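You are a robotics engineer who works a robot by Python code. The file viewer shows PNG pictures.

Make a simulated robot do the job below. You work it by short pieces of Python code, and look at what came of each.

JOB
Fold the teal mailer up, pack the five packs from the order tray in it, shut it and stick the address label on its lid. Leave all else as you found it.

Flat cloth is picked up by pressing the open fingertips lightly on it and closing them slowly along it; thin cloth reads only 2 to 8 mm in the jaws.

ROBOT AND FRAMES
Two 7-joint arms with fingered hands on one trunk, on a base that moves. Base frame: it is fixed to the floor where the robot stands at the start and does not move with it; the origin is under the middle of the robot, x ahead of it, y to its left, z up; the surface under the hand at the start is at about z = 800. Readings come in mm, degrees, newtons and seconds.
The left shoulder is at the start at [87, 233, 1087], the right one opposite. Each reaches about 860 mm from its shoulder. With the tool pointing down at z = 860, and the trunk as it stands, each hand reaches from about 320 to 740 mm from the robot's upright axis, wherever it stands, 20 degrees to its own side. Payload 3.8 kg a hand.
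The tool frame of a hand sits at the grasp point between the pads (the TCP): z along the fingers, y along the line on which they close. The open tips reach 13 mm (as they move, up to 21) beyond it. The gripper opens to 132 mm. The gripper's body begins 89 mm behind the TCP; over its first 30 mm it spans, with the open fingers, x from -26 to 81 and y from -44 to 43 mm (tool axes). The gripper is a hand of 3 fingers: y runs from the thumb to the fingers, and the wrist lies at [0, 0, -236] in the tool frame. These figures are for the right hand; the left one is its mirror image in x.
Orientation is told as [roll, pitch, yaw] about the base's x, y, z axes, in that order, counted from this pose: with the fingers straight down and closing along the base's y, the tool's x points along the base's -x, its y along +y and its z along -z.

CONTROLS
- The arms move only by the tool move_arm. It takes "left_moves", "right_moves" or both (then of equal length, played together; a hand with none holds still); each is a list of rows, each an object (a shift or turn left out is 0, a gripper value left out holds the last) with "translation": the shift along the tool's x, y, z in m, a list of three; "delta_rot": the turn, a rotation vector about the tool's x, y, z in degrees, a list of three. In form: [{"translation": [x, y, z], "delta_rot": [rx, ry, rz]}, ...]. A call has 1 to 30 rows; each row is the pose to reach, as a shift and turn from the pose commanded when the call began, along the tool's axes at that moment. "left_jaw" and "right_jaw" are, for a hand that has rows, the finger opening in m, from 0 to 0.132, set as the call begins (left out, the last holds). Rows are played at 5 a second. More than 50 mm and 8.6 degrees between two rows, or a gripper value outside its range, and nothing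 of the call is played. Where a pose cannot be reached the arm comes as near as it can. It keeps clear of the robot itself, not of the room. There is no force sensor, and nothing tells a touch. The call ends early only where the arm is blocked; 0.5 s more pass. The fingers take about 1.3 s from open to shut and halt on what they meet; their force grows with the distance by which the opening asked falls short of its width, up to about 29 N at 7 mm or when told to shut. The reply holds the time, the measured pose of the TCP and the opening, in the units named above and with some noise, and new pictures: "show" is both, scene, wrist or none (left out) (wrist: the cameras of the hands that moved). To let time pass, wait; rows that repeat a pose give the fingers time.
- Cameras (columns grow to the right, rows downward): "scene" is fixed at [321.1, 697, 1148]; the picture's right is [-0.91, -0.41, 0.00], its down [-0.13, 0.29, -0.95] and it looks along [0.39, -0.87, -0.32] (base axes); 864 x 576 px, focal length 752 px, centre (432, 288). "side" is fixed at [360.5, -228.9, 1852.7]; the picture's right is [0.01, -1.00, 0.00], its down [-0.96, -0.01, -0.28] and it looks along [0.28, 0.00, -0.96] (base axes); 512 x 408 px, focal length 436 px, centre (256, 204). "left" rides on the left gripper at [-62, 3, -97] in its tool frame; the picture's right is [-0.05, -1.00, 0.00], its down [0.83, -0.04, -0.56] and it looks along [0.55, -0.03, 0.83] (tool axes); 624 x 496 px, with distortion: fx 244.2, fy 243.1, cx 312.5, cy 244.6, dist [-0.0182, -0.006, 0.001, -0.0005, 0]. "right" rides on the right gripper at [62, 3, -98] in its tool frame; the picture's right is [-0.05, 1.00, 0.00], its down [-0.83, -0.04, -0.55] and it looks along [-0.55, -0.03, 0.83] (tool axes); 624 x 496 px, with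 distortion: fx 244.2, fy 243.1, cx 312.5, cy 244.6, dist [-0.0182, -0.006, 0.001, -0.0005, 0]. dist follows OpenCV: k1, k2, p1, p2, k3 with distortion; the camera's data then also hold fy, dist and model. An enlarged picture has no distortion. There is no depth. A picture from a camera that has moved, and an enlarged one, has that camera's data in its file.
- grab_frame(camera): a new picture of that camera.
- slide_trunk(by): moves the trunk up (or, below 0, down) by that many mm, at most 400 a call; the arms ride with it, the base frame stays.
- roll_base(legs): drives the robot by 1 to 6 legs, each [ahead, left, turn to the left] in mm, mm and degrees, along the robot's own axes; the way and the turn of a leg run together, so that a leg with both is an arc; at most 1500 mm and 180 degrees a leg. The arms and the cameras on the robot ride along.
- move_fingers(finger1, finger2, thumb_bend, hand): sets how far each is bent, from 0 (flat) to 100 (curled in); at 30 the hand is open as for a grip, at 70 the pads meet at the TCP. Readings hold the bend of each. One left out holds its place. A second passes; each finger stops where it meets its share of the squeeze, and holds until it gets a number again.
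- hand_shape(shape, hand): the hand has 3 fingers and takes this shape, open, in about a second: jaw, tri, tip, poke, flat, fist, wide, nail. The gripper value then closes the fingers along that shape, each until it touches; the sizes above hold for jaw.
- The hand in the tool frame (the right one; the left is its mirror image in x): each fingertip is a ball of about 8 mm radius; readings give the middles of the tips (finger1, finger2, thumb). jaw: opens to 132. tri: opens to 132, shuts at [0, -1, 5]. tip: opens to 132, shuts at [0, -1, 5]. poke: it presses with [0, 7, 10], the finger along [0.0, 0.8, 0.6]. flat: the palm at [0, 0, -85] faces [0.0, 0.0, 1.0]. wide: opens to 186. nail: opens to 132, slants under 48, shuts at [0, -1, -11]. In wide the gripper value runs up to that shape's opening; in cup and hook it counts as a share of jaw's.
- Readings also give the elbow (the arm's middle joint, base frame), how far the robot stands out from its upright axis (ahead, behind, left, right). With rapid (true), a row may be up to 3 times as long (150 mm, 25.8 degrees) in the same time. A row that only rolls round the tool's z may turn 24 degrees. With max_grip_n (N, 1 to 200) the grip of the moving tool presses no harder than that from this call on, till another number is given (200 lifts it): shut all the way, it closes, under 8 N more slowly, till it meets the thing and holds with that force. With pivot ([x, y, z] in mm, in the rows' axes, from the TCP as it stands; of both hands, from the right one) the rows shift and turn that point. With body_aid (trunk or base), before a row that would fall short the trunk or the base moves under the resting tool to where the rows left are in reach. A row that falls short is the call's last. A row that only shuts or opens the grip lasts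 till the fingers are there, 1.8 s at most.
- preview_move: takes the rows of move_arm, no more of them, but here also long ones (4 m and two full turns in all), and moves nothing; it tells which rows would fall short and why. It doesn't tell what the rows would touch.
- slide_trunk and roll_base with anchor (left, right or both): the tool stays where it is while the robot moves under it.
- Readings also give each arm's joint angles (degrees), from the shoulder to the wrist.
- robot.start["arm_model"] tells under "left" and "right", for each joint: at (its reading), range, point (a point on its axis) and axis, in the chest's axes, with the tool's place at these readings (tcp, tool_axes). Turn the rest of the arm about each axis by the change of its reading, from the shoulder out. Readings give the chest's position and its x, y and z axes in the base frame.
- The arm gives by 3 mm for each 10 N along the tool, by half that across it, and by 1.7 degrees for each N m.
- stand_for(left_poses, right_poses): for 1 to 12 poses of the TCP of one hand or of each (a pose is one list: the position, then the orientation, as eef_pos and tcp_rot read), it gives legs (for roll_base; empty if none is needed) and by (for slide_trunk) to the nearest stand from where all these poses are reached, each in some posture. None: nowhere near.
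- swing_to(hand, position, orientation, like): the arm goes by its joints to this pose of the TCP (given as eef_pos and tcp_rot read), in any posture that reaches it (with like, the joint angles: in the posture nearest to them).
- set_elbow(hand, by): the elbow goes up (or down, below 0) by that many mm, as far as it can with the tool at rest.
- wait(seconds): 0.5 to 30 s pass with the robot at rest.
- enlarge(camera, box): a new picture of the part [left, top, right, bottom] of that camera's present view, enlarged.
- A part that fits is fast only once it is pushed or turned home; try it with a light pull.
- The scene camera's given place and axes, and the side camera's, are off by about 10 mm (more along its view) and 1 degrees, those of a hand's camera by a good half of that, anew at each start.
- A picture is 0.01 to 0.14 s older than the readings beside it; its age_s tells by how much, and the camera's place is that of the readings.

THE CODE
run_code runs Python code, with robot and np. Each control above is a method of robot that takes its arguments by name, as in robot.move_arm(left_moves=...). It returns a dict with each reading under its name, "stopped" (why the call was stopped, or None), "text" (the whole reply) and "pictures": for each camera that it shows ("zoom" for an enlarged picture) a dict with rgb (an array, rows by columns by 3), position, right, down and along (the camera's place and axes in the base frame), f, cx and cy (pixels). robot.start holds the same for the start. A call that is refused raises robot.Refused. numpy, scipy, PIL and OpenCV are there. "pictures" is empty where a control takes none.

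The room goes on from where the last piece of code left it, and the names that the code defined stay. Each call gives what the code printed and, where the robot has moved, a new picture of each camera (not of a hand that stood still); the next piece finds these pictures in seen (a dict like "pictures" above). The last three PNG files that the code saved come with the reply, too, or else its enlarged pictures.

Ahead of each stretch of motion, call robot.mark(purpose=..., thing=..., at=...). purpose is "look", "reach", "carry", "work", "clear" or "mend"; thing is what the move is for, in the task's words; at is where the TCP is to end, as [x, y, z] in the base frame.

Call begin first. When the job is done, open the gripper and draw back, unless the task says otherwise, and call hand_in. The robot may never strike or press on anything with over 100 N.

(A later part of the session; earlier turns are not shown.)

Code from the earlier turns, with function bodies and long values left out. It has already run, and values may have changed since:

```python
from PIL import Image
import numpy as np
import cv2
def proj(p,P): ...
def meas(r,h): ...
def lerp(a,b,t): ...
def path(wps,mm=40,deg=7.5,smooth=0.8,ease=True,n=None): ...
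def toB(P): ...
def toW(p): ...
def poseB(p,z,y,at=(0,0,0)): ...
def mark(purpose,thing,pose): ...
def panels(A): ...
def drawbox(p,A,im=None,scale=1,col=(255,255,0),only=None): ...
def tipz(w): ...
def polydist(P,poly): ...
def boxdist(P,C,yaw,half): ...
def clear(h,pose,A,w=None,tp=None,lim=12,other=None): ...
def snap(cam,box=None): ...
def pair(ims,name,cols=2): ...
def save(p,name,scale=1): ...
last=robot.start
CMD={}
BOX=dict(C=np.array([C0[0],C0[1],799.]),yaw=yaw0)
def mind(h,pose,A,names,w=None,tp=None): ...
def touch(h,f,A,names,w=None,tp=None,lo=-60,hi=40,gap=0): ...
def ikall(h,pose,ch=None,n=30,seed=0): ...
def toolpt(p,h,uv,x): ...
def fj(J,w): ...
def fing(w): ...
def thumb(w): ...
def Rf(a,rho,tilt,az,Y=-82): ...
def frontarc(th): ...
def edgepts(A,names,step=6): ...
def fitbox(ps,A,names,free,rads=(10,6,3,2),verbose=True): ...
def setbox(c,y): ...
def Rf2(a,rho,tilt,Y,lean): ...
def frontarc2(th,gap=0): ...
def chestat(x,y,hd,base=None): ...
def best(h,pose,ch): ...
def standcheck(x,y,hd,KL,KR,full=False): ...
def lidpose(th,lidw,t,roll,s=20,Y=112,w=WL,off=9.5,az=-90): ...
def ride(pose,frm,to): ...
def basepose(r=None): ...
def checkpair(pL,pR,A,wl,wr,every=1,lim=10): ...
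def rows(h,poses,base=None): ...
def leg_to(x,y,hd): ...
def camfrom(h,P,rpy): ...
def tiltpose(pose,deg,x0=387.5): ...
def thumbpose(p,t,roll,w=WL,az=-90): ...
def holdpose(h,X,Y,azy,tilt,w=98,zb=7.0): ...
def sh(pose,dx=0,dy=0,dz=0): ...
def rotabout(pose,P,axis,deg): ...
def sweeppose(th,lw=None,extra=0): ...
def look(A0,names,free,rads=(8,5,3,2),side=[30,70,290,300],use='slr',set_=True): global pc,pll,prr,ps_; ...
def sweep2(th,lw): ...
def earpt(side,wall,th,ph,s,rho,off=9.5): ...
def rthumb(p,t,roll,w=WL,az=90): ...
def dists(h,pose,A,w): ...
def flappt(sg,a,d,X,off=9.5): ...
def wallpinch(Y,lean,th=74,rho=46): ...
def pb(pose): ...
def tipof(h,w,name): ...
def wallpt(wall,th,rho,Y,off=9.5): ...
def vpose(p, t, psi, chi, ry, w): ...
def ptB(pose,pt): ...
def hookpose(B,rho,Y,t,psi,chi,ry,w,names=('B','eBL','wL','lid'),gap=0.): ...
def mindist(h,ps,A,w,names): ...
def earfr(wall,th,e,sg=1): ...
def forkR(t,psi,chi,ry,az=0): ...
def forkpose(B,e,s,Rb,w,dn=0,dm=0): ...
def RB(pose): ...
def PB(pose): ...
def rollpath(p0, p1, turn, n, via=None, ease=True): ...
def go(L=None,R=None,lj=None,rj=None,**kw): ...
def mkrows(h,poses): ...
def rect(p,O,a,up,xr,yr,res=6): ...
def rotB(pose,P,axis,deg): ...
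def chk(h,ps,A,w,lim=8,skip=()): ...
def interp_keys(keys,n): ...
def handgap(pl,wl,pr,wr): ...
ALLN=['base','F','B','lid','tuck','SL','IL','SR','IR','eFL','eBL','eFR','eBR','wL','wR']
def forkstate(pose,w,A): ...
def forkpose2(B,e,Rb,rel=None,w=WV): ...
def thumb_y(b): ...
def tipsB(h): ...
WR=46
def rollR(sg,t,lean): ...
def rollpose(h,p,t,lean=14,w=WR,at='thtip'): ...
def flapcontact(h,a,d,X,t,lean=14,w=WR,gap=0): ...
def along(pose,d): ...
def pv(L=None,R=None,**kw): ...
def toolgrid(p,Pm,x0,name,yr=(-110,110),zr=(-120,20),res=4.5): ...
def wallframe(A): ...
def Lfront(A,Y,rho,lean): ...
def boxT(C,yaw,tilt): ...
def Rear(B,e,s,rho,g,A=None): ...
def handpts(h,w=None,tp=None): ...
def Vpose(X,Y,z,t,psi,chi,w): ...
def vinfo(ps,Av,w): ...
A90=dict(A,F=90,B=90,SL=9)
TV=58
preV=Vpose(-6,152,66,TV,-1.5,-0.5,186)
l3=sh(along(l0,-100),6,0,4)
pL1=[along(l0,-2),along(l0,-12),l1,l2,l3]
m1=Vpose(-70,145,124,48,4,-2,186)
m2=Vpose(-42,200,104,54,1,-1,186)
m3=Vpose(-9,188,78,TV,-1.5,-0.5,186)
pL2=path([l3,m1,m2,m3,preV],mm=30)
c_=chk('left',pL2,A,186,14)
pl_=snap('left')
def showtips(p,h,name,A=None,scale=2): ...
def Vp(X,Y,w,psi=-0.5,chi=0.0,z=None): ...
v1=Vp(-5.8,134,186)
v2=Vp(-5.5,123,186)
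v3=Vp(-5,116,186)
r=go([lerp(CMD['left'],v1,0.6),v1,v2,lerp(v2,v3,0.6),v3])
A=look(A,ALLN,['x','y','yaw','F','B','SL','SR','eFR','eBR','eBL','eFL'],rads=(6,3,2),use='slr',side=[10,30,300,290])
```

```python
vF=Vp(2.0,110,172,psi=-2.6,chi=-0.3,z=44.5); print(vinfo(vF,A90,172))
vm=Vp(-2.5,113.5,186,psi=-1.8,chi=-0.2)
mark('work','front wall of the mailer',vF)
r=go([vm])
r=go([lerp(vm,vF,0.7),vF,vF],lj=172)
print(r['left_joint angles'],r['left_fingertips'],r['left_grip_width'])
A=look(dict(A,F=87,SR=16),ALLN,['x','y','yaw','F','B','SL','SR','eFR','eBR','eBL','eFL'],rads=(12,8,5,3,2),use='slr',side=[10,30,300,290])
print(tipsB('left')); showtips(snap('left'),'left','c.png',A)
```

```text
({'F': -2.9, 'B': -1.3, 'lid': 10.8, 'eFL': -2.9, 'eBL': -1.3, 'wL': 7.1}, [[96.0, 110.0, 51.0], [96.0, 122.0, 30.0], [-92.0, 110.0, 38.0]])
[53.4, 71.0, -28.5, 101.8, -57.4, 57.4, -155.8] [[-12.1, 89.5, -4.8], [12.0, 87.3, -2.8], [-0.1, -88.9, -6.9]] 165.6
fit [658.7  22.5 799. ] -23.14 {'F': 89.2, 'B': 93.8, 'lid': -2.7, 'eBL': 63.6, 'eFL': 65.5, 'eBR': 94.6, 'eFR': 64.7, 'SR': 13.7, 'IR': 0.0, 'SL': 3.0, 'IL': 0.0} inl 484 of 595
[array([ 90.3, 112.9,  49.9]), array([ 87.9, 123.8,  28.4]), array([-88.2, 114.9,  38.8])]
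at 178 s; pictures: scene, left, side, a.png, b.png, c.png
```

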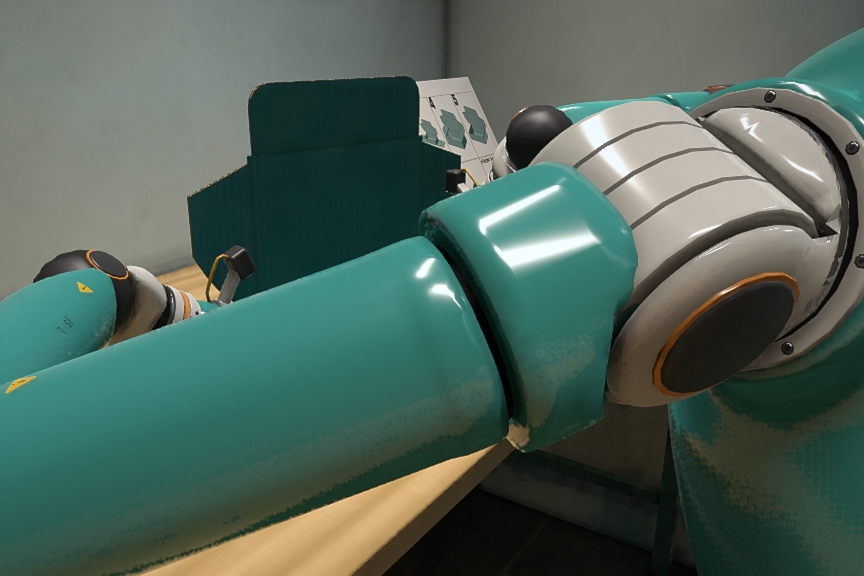

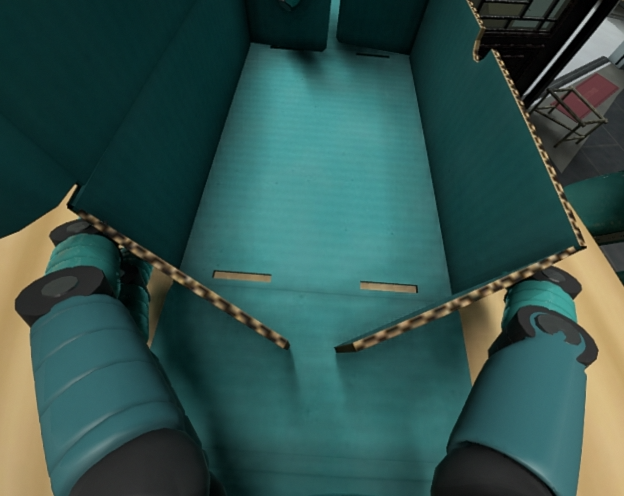

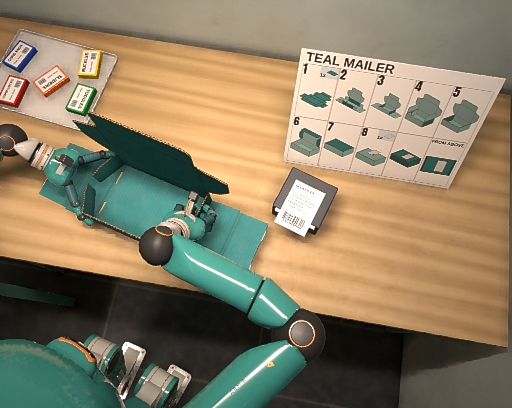

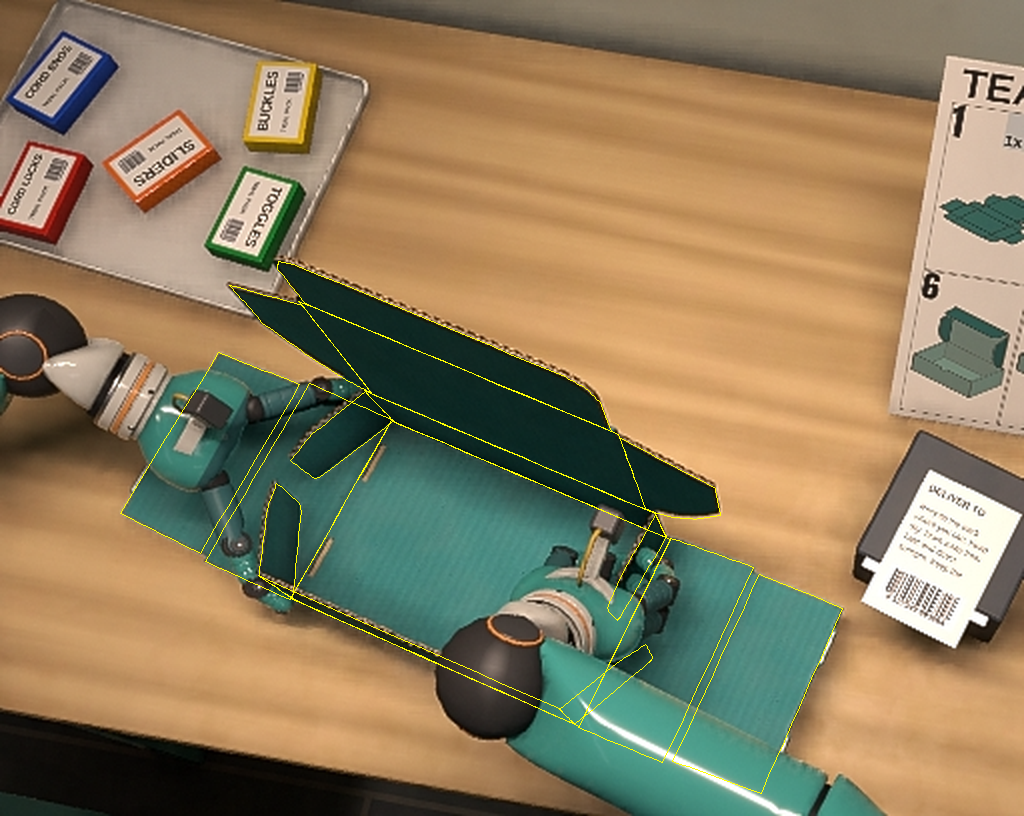

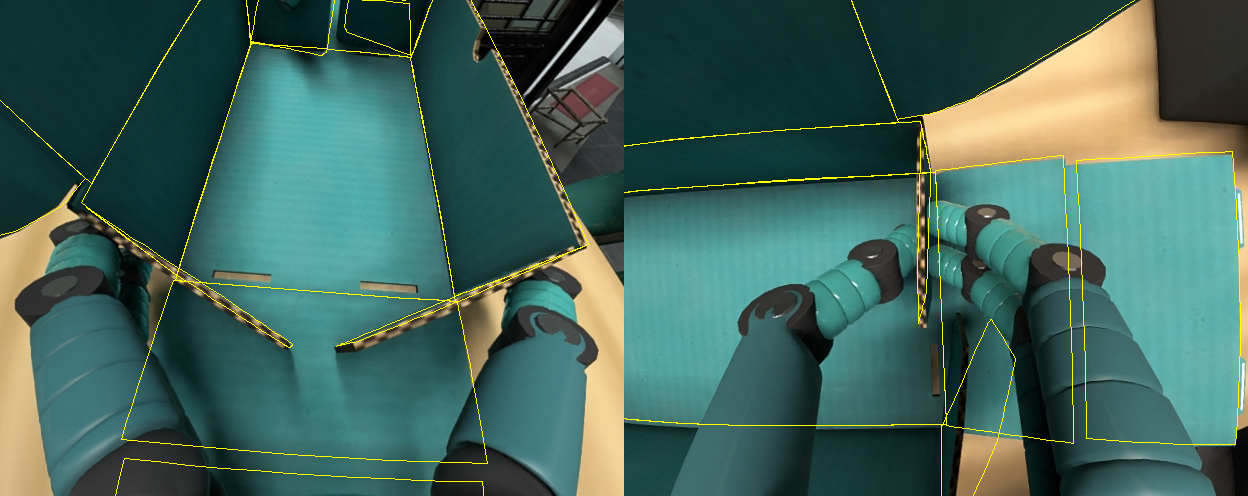

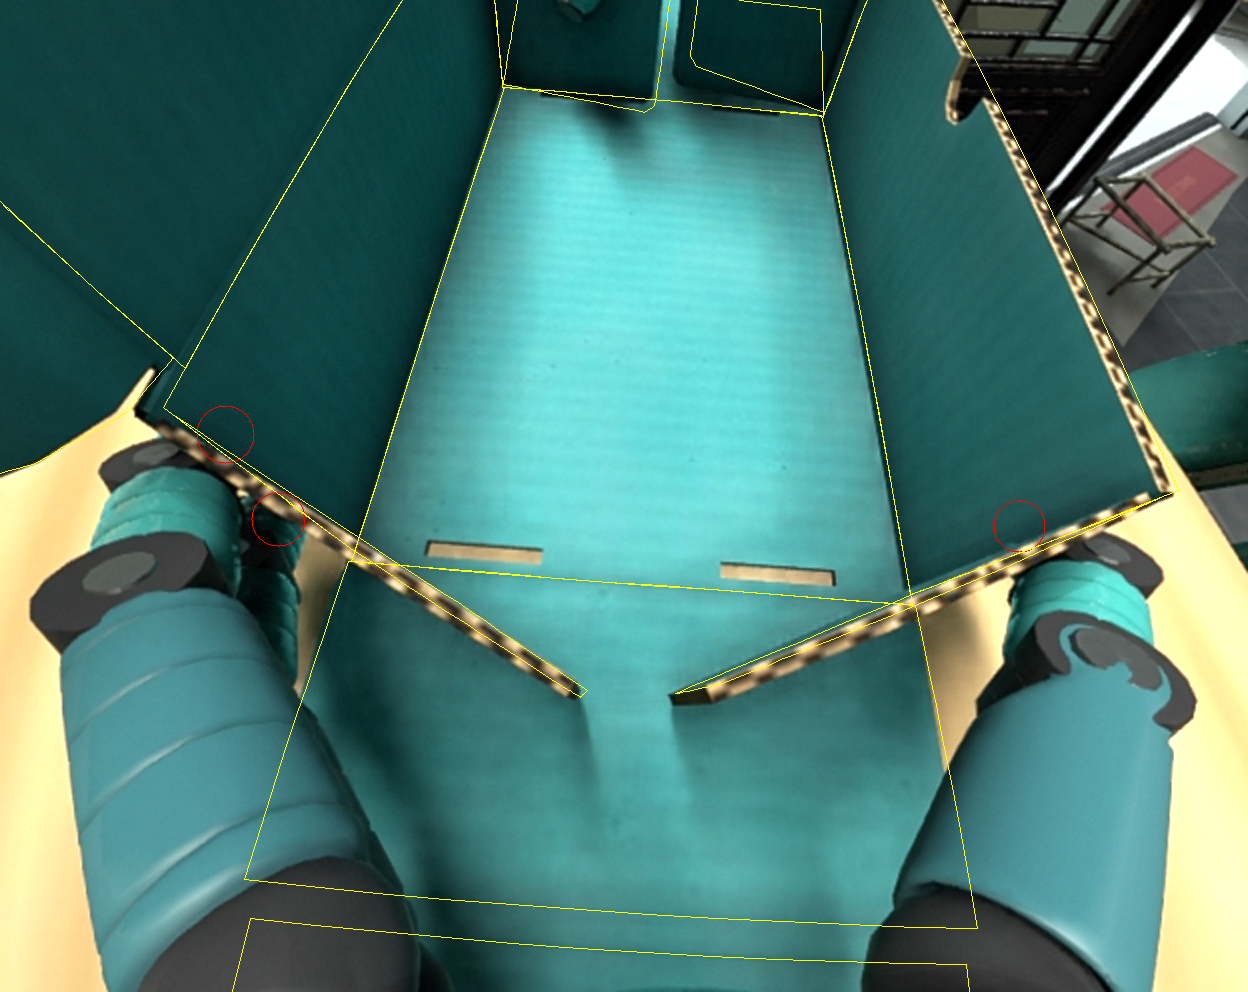

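```python
r=go([CMD['left']],lj=176)
print(r['left_fingertips'],r['left_grip_width'],r['left_bend'])
A=look(dict(A,B=91,F=87,eFR=80),ALLN,['x','y','yaw','F','B','SL','SR','eFR','eBR','eBL','eFL'],rads=(8,5,3,2),use='slr',side=[10,30,300,290])
print(tipsB('left')); showtips(snap('left'),'left','c.png',A)
```

```text
[[-11.4, 94.8, -8.2], [12.6, 92.2, -5.6], [0.1, -95.2, -11.8]] 174.3 [10.0, 13.0, 0.0]
fit [659.4  23.6 799. ] -22.83 {'F': 87.3, 'B': 92.0, 'lid': -2.7, 'eBL': 64.4, 'eFL': 66.1, 'eBR': 93.4, 'eFR': 77.0, 'SR': 11.4, 'IR': 0.0, 'SL': 7.1, 'IL': 0.0} inl 451 of 533
[array([ 95.6, 113.5,  50.6]), array([ 93. , 124. ,  28.8]), array([-94.4, 116.8,  39.8])]
at 179 s; pictures: scene, left, side, a.png, b.png, c.png
```

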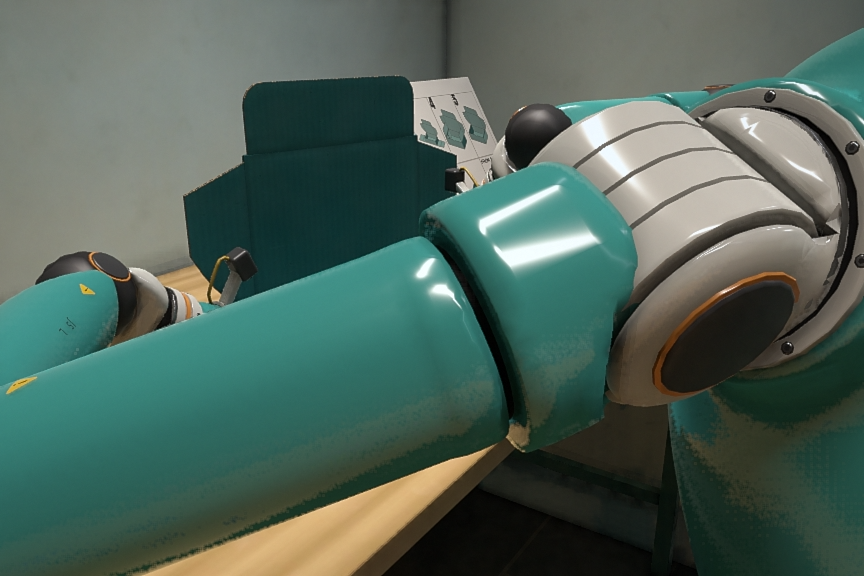

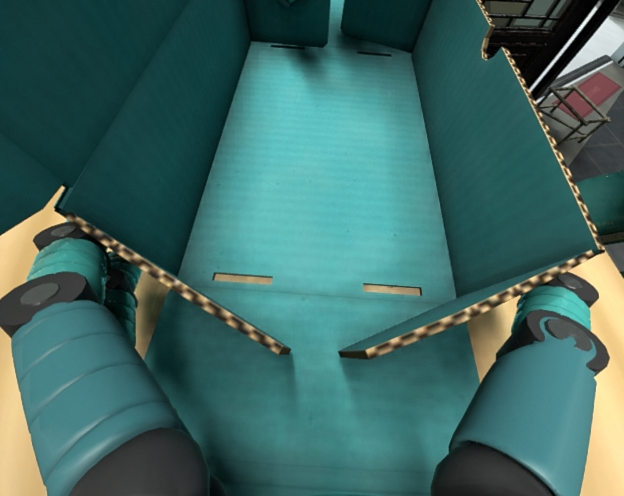

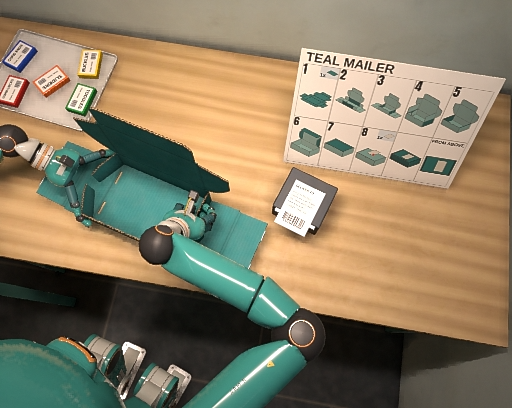

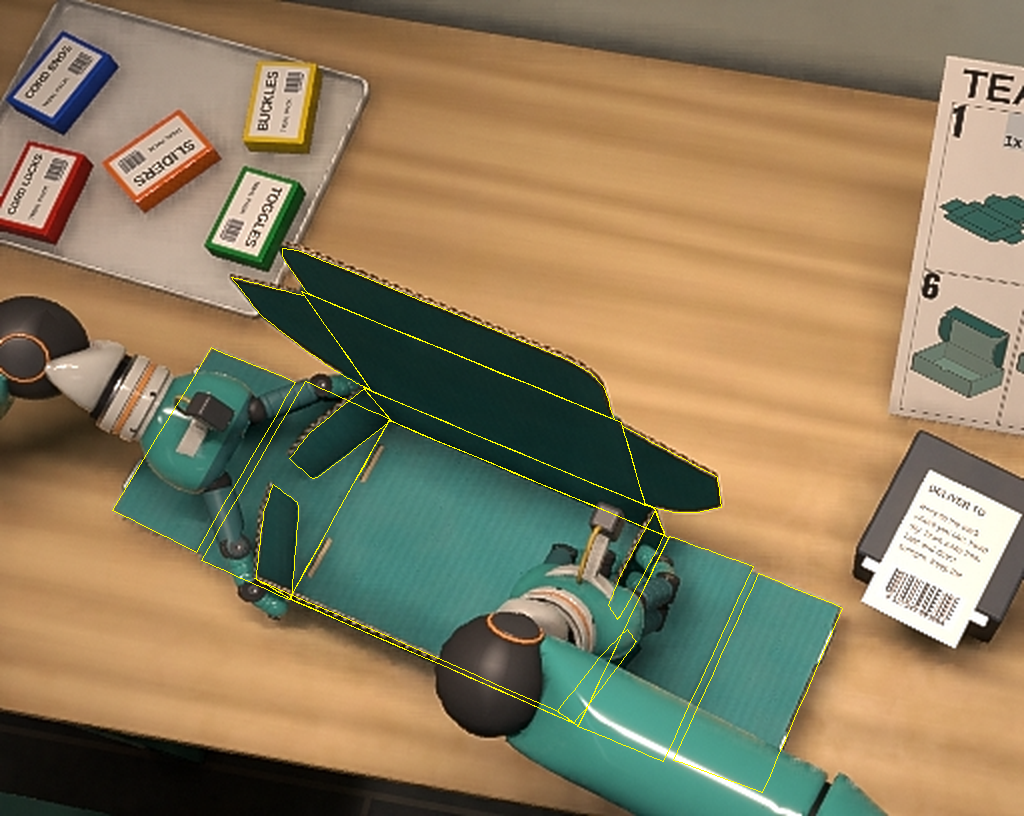

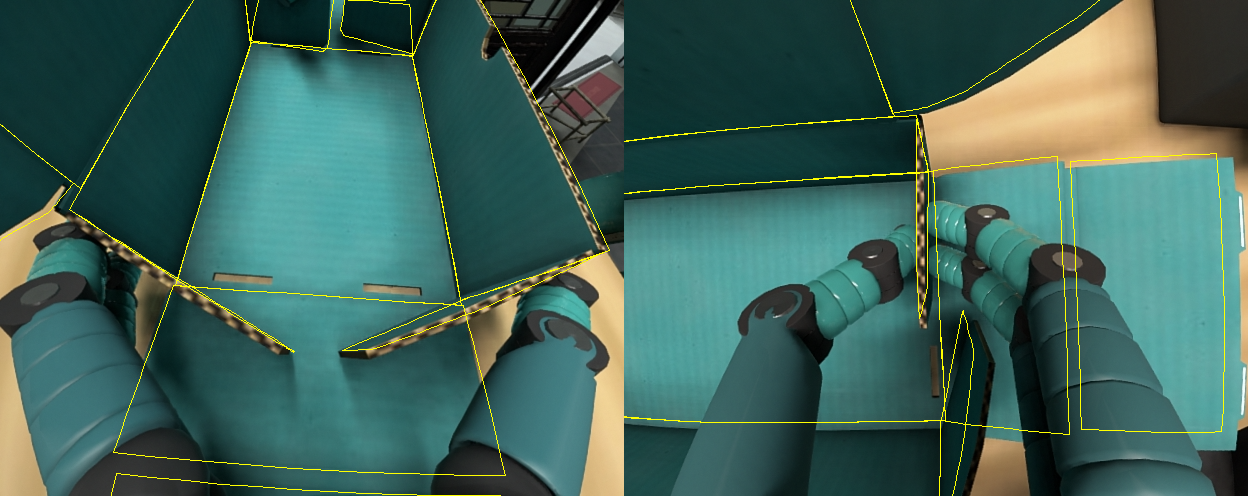

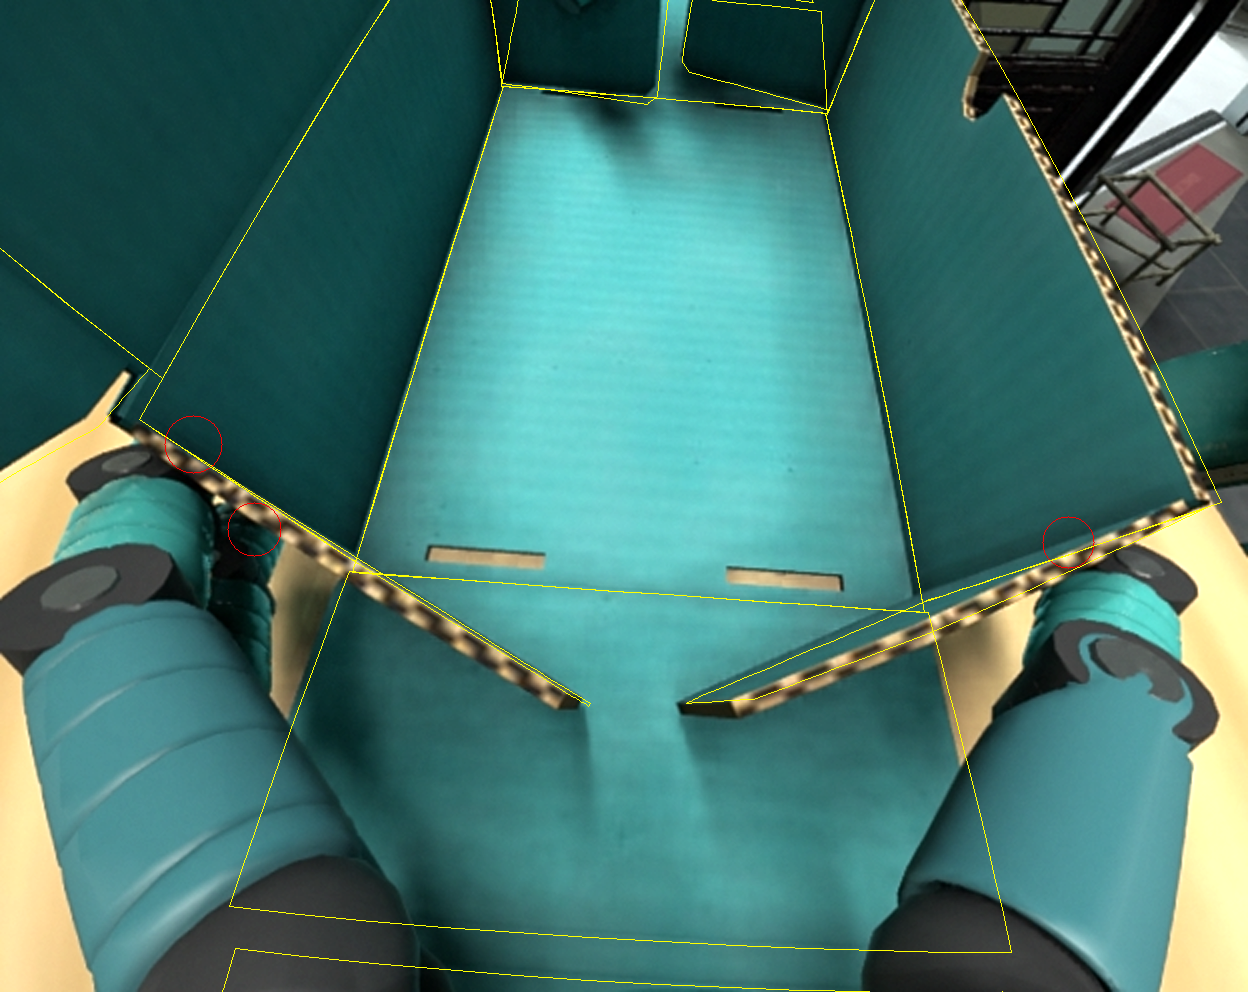

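```python
pl0_=snap('left'); C_b=BOX['C'].copy()
pt=sh(CMD['right'],0,-5,0)
mark('work','light pull on the mailer to try the left hand\'s hold',pt)
r=go(None,[lerp(CMD['right'],pt,0.5),pt])
print(r['left_fingertips'],r['left_grip_width'])
pl1_=snap('left')
A=look(dict(A,eBR=89),ALLN,['x','y','yaw','F','B','SL','SR','eFR','eBR','eBL','eFL'],rads=(6,3,2),use='slr',side=[10,30,300,290])
print(tipsB('left'),BOX['C']-C_b)
g0=cv2.cvtColor(pl0_['rgb'],cv2.COLOR_RGB2GRAY); g1=cv2.cvtColor(pl1_['rgb'],cv2.COLOR_RGB2GRAY)
Image.fromarray(cv2.resize(np.dstack([g0,g1,g1]),None,fx=1.6,fy=1.6)).save('c.png')
```

```text
[[-12.3, 94.9, -8.1], [12.5, 92.3, -7.3], [0.1, -95.2, -11.8]] 174.9
fit [659.2  23.6 799. ] -22.93 {'F': 87.2, 'B': 92.0, 'lid': -2.7, 'eBL': 64.2, 'eFL': 65.9, 'eBR': 91.1, 'eFR': 74.4, 'SR': 12.1, 'IR': 0.0, 'SL': 7.5, 'IL': 0.0} inl 458 of 539
[array([ 95.8, 113.8,  51.3]), array([ 93.2, 126.1,  29.8]), array([-94.3, 117. ,  39.6])] [-0.19 -0.03  0.  ]
at 180 s; pictures: scene, side, a.png, b.png, c.png
```

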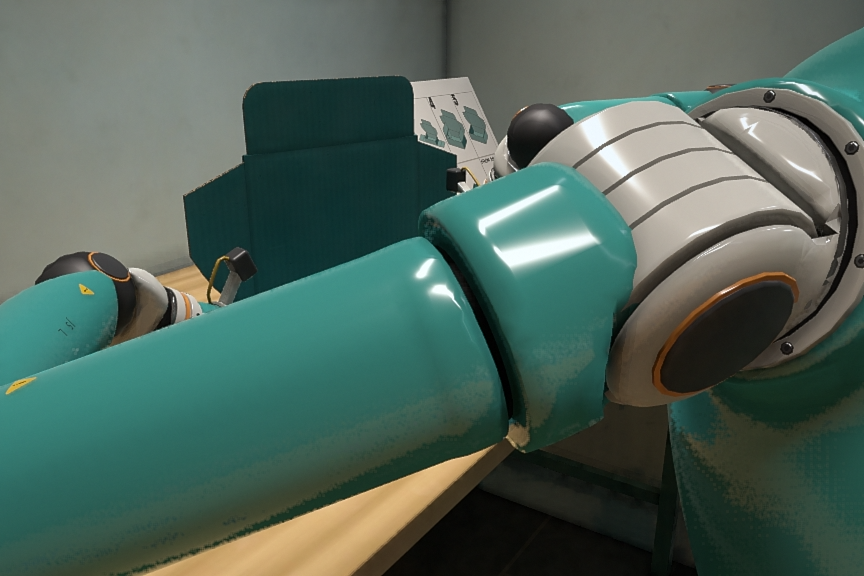

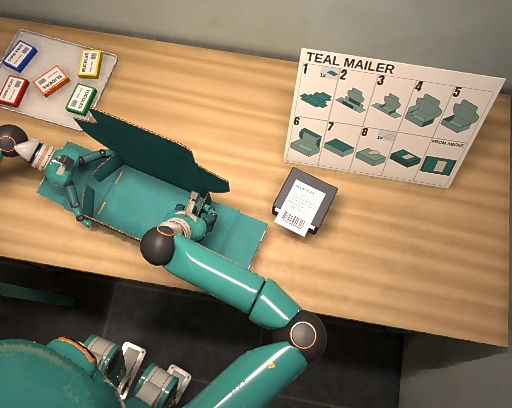

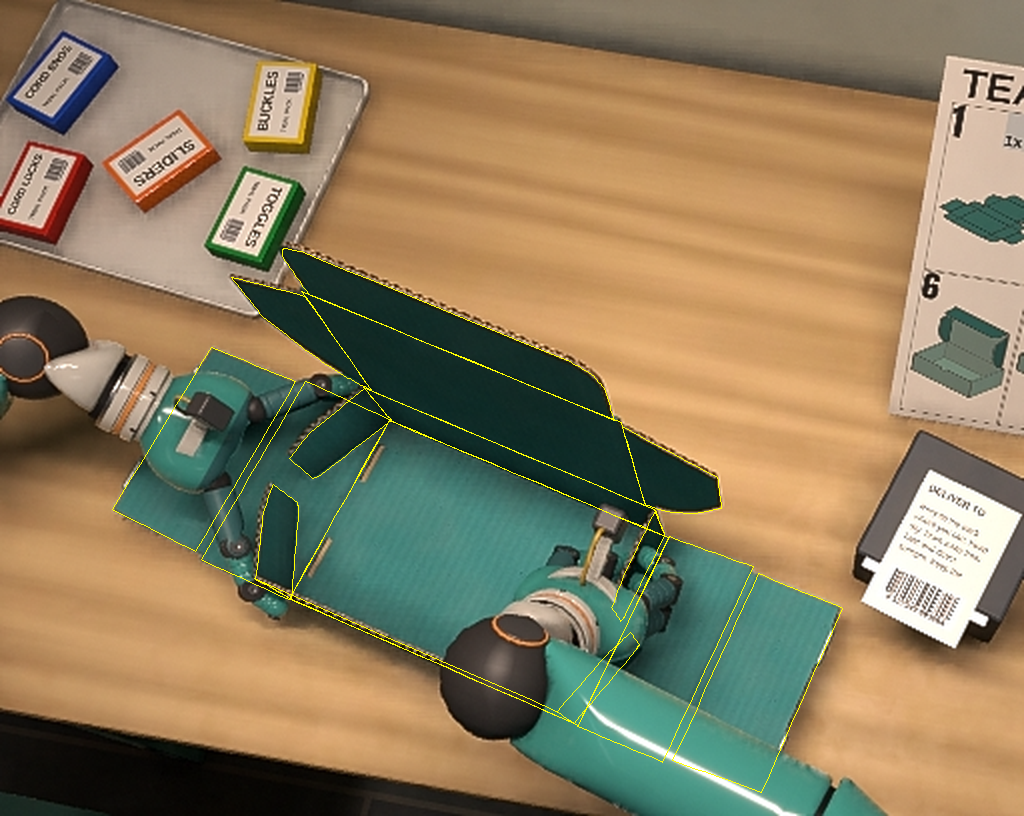

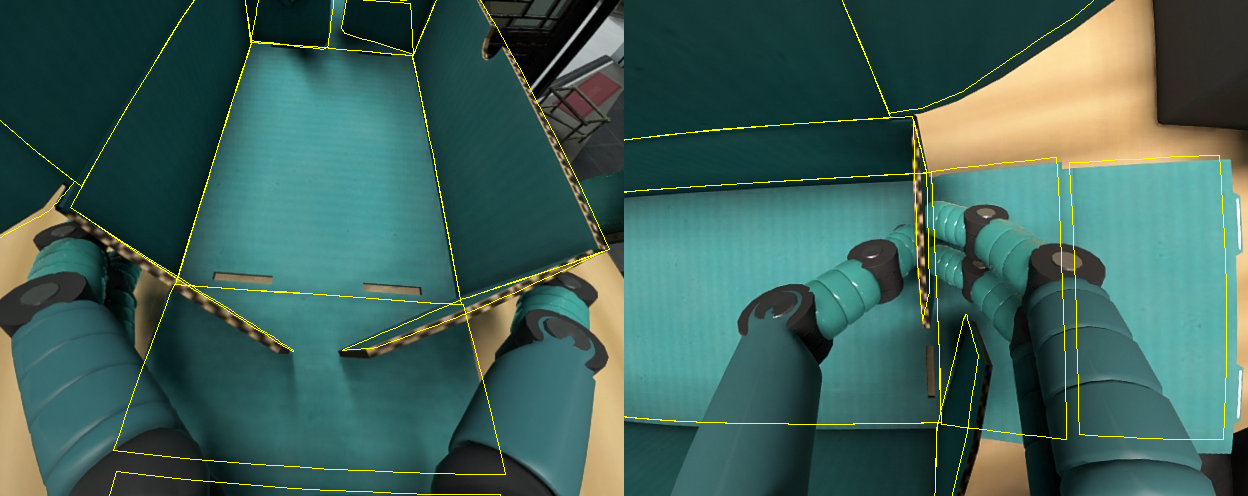

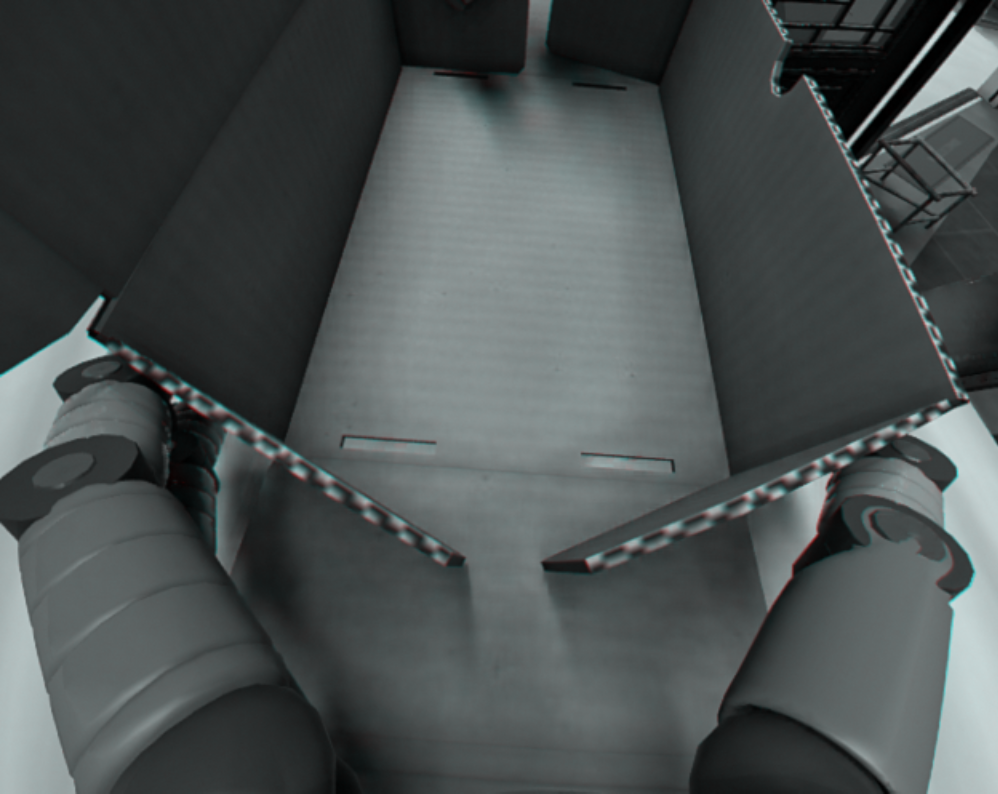

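```python
def fpose(h,p,t,lean=14,w=WR):
    sg=1 if h=='left' else -1; R=rollR(sg,t,lean)
    return poseB(p,R[:,2],R[:,1],at=(tipof(h,w,'f1tip')+tipof(h,w,'f2tip'))/2)
e_out=fpose('right',[-2,-171,46],4,12); e_in=fpose('right',[-1,-131.5,44],4,12)
e_mid=fpose('right',[20,-170,48],2,24)
pR=[CMD['right']]+path([CMD['right'],e_mid,e_out],mm=14,deg=6)+[lerp(e_out,e_in,u) for u in (0.25,0.55,0.82,1)]
Aq=dict(A,eBR=72,eFR=66,B=90,F=89)
print(len(pR),chk('right',pR[1:-4],Aq,WR,14),chk('right',[e_in],dict(Aq,eBR=90,eFR=90,SR=35),WR,14),pv(None,pR))
mark('work','right ears of the mailer',e_in)
r=go(None,pR,rj=WR)
print(r['left_fingertips'],r['left_grip_width'])
A=look(dict(A,eBR=90,eFR=90,SR=30,B=90,F=89),ALLN,['x','y','yaw','F','B','SL','SR','eFR','eBR','eBL','eFL'],rads=(12,8,5,3,2),use='slr',side=[10,30,300,290])
print(tipsB('left'),tipsB('right'))
```

```text
10 {'eBR': (8.0, 0), 'eFR': (6.9, 3)} {'eFR': (-1.2, 0), 'eBR': (-0.8, 0)} every row is in reach
[[-12.0, 94.7, -7.9], [12.5, 92.3, -7.3], [0.1, -95.2, -11.8]] 175.0
fit [658.7  24.  799. ] -22.99 {'F': 87.3, 'B': 90.0, 'lid': -2.7, 'eBL': 63.9, 'eFL': 66.0, 'eBR': 89.2, 'eFR': 86.6, 'SR': 12.9, 'IR': 0.0, 'SL': 11.6, 'IL': 0.0} inl 518 of 580
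[array([ 96.4, 113.7,  50.9]), array([ 93.9, 126.1,  29.7]), array([-93.6, 117. ,  39.9])] [array([  12.3, -131.5,   43.8]), array([ -10.4, -131.2,   39.5]), array([  0.8, -68.1,  47.2])]
at 183 s; pictures: scene, right, side, a.png, b.png
```

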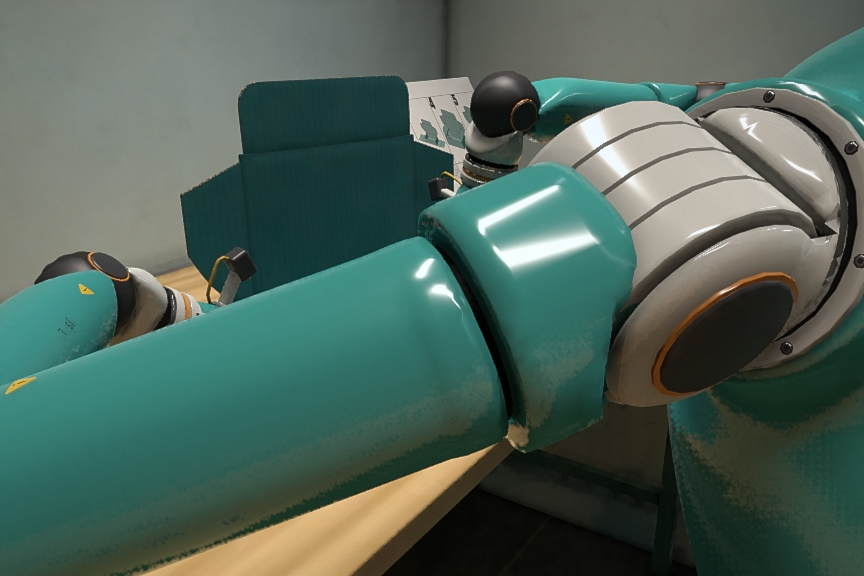

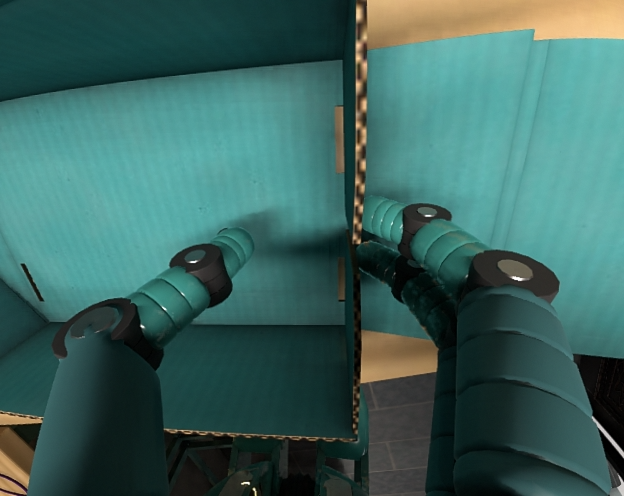

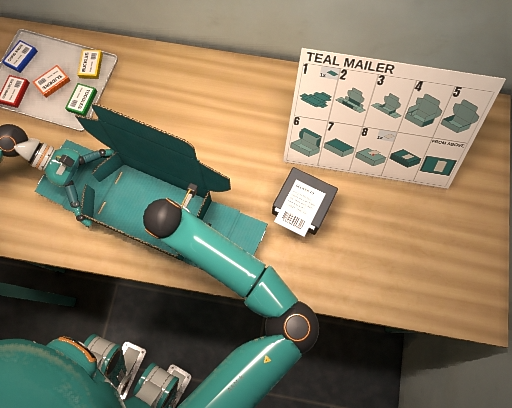

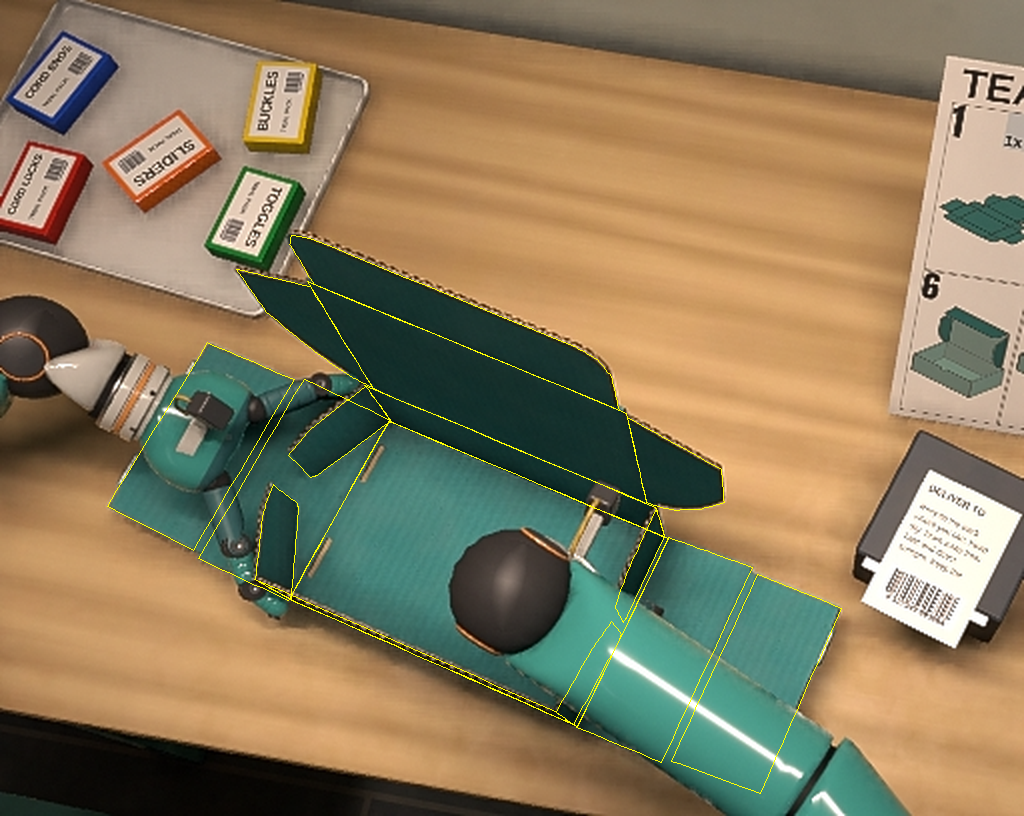

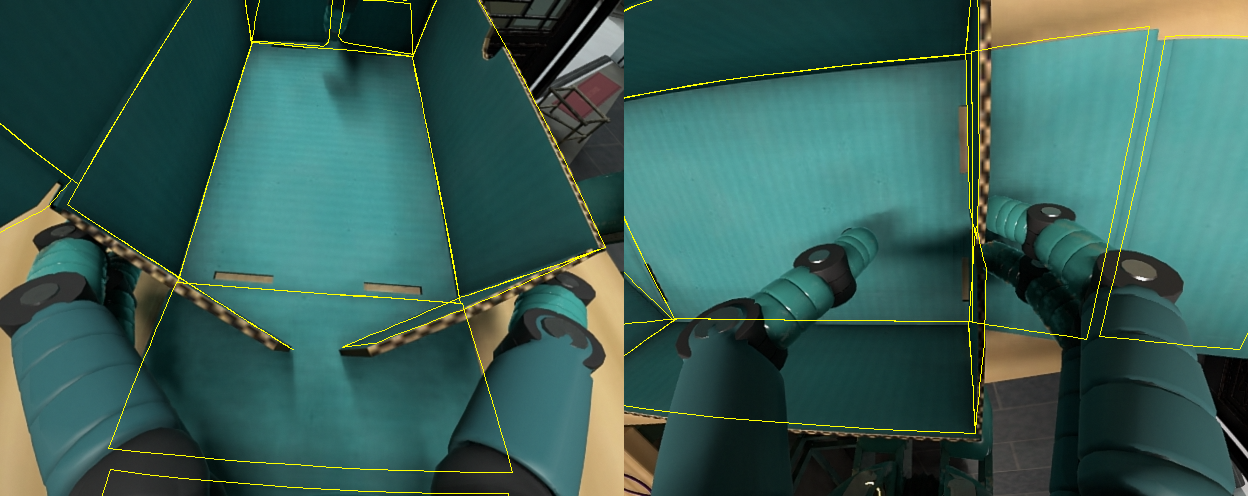

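```python
mark('work','front and back walls of the mailer',CMD['left'])
r=go([CMD['left']]*3,lj=160)
print(r['left_fingertips'],r['left_grip_width'],pb(meas(r,'left')),pb(CMD['left']))
A=look(dict(A,B=93.5,F=92.5,SL=3,eFR=91,eBR=92),ALLN,['x','y','yaw','F','B','SL','SR','eFR','eBR','eBL','eFL'],rads=(8,5,3,2),use='slr',side=[10,30,300,290])
print(tipsB('left'),tipsB('right')); p_=snap('left',[230,0,430,100]); save(p_,'c.png',1.5)
```

```text
[[-12.2, 86.6, -3.9], [11.6, 85.7, -2.8], [-0.5, -90.2, -6.8]] 168.4 P[  1.8 109.5  36.5] x[-0.01  0.53 -0.85] y[1.   0.03 0.01] z[ 0.04 -0.85 -0.53] P[  2.6 109.9  35.2] x[-0.    0.53 -0.85] y[1.   0.03 0.02] z[ 0.04 -0.85 -0.53]
fit [657.7  22.  799. ] -22.96 {'F': 90.3, 'B': 94.3, 'lid': -2.7, 'eBL': 63.2, 'eFL': 65.1, 'eBR': 90.8, 'eFR': 87.9, 'SR': 13.6, 'IR': 0.0, 'SL': 2.6, 'IL': 0.0} inl 499 of 594
[array([ 88.5, 111.4,  50.2]), array([ 87.5, 123.1,  29.4]), array([-88.4, 114.2,  39.2])] [array([  12.1, -129.4,   43.9]), array([ -10.6, -129. ,   39.6]), array([  0.6, -66. ,  47.3])]
at 184 s; pictures: scene, left, side, a.png, b.png, c.png
```

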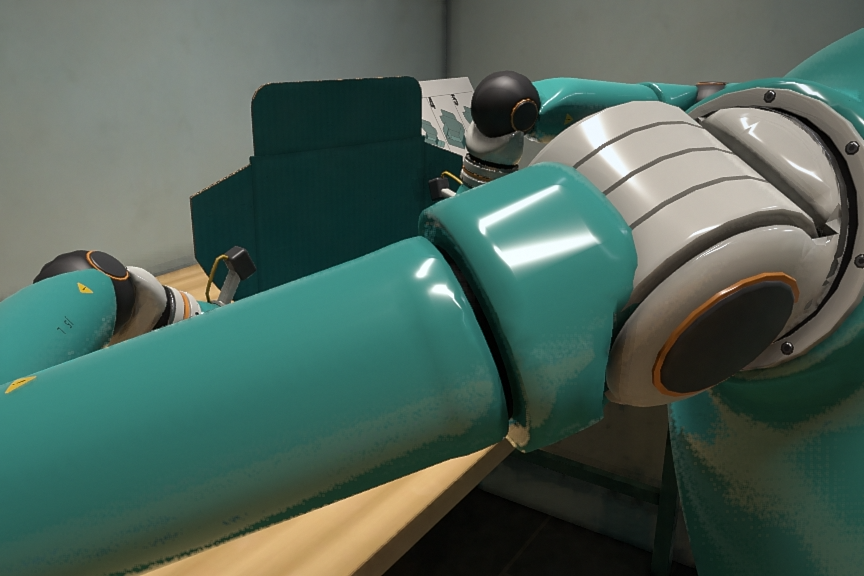

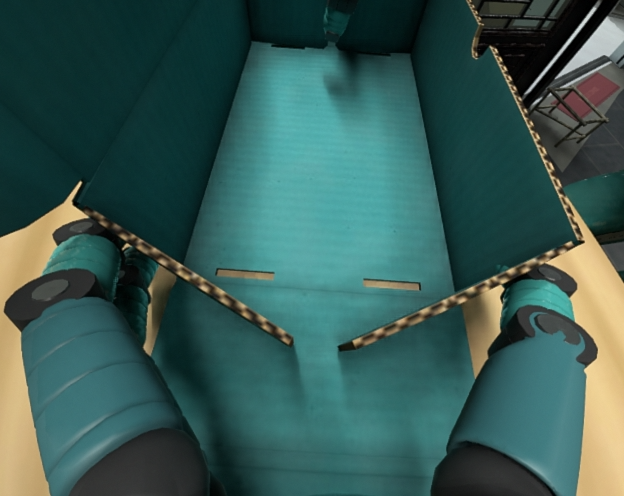

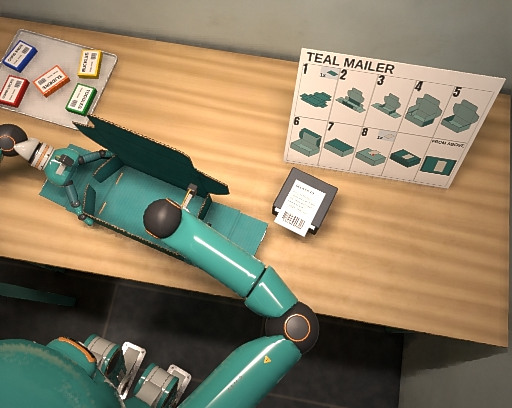

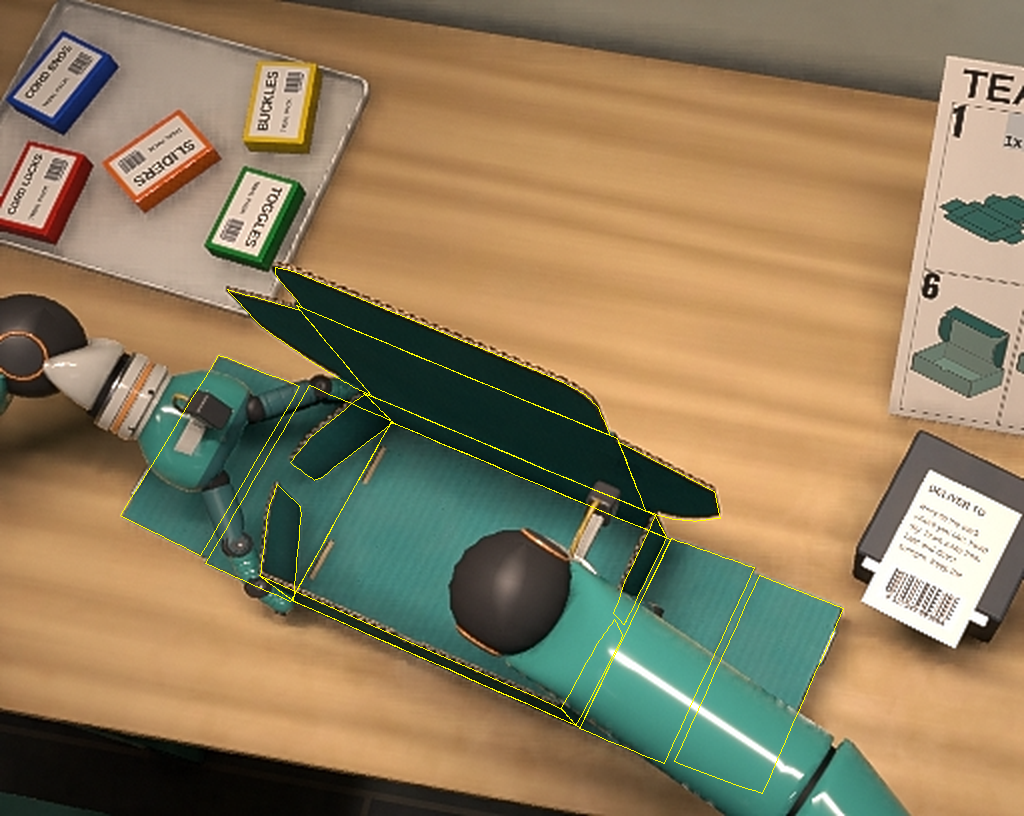

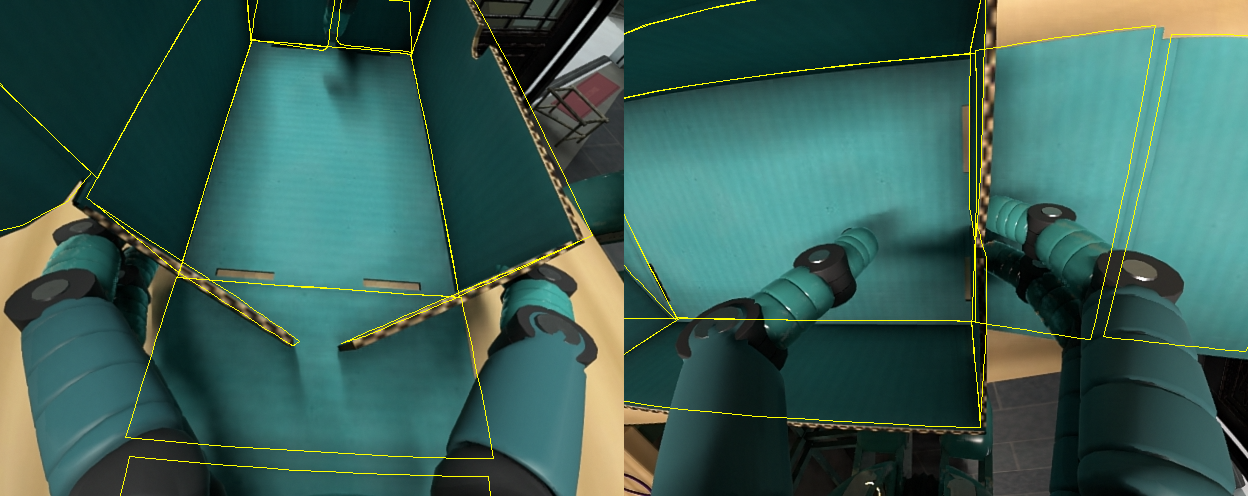

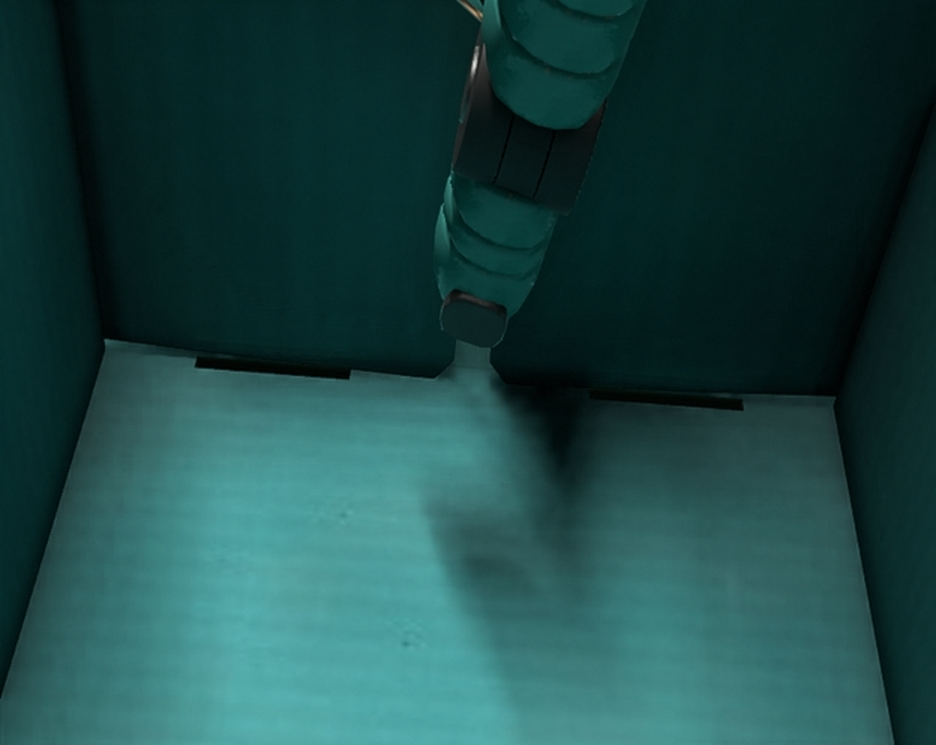

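```python
u1=fpose('right',[-1,-141,50],4,12); u2=fpose('right',[-4,-150,76],6,13); u3=fpose('right',[-10,-170,102],10,14)
mark('reach','right side flap',u3)
r=go(None,[lerp(CMD['right'],u1,0.5),u1,u2,u3])
A=look(A,ALLN,['x','y','yaw','F','B','SR','eFR','eBR'],rads=(12,8,5,3,2),use='slr',side=[10,30,300,290])
print(r['left_grip_width'],tipsB('left'),tipsB('right'))
```

```text
fit [657.   20.8 799. ] -22.97 {'F': 90.3, 'B': 94.2, 'lid': -2.7, 'eBL': 63.2, 'eFL': 65.1, 'eBR': 90.7, 'eFR': 89.0, 'SR': 15.7, 'IR': 0.0, 'SL': 2.6, 'IL': 0.0} inl 483 of 651
168.0 [array([ 90.1, 112.8,  50.2]), array([ 87.7, 124.1,  28.5]), array([-88.2, 115.1,  38.5])] [array([  -0.5, -168.9,  102.7]), array([ -23. , -167.9,   97.7]), array([ -11.7, -106.1,  112.6])]
at 186 s; pictures: scene, right, side, a.png, b.png
```

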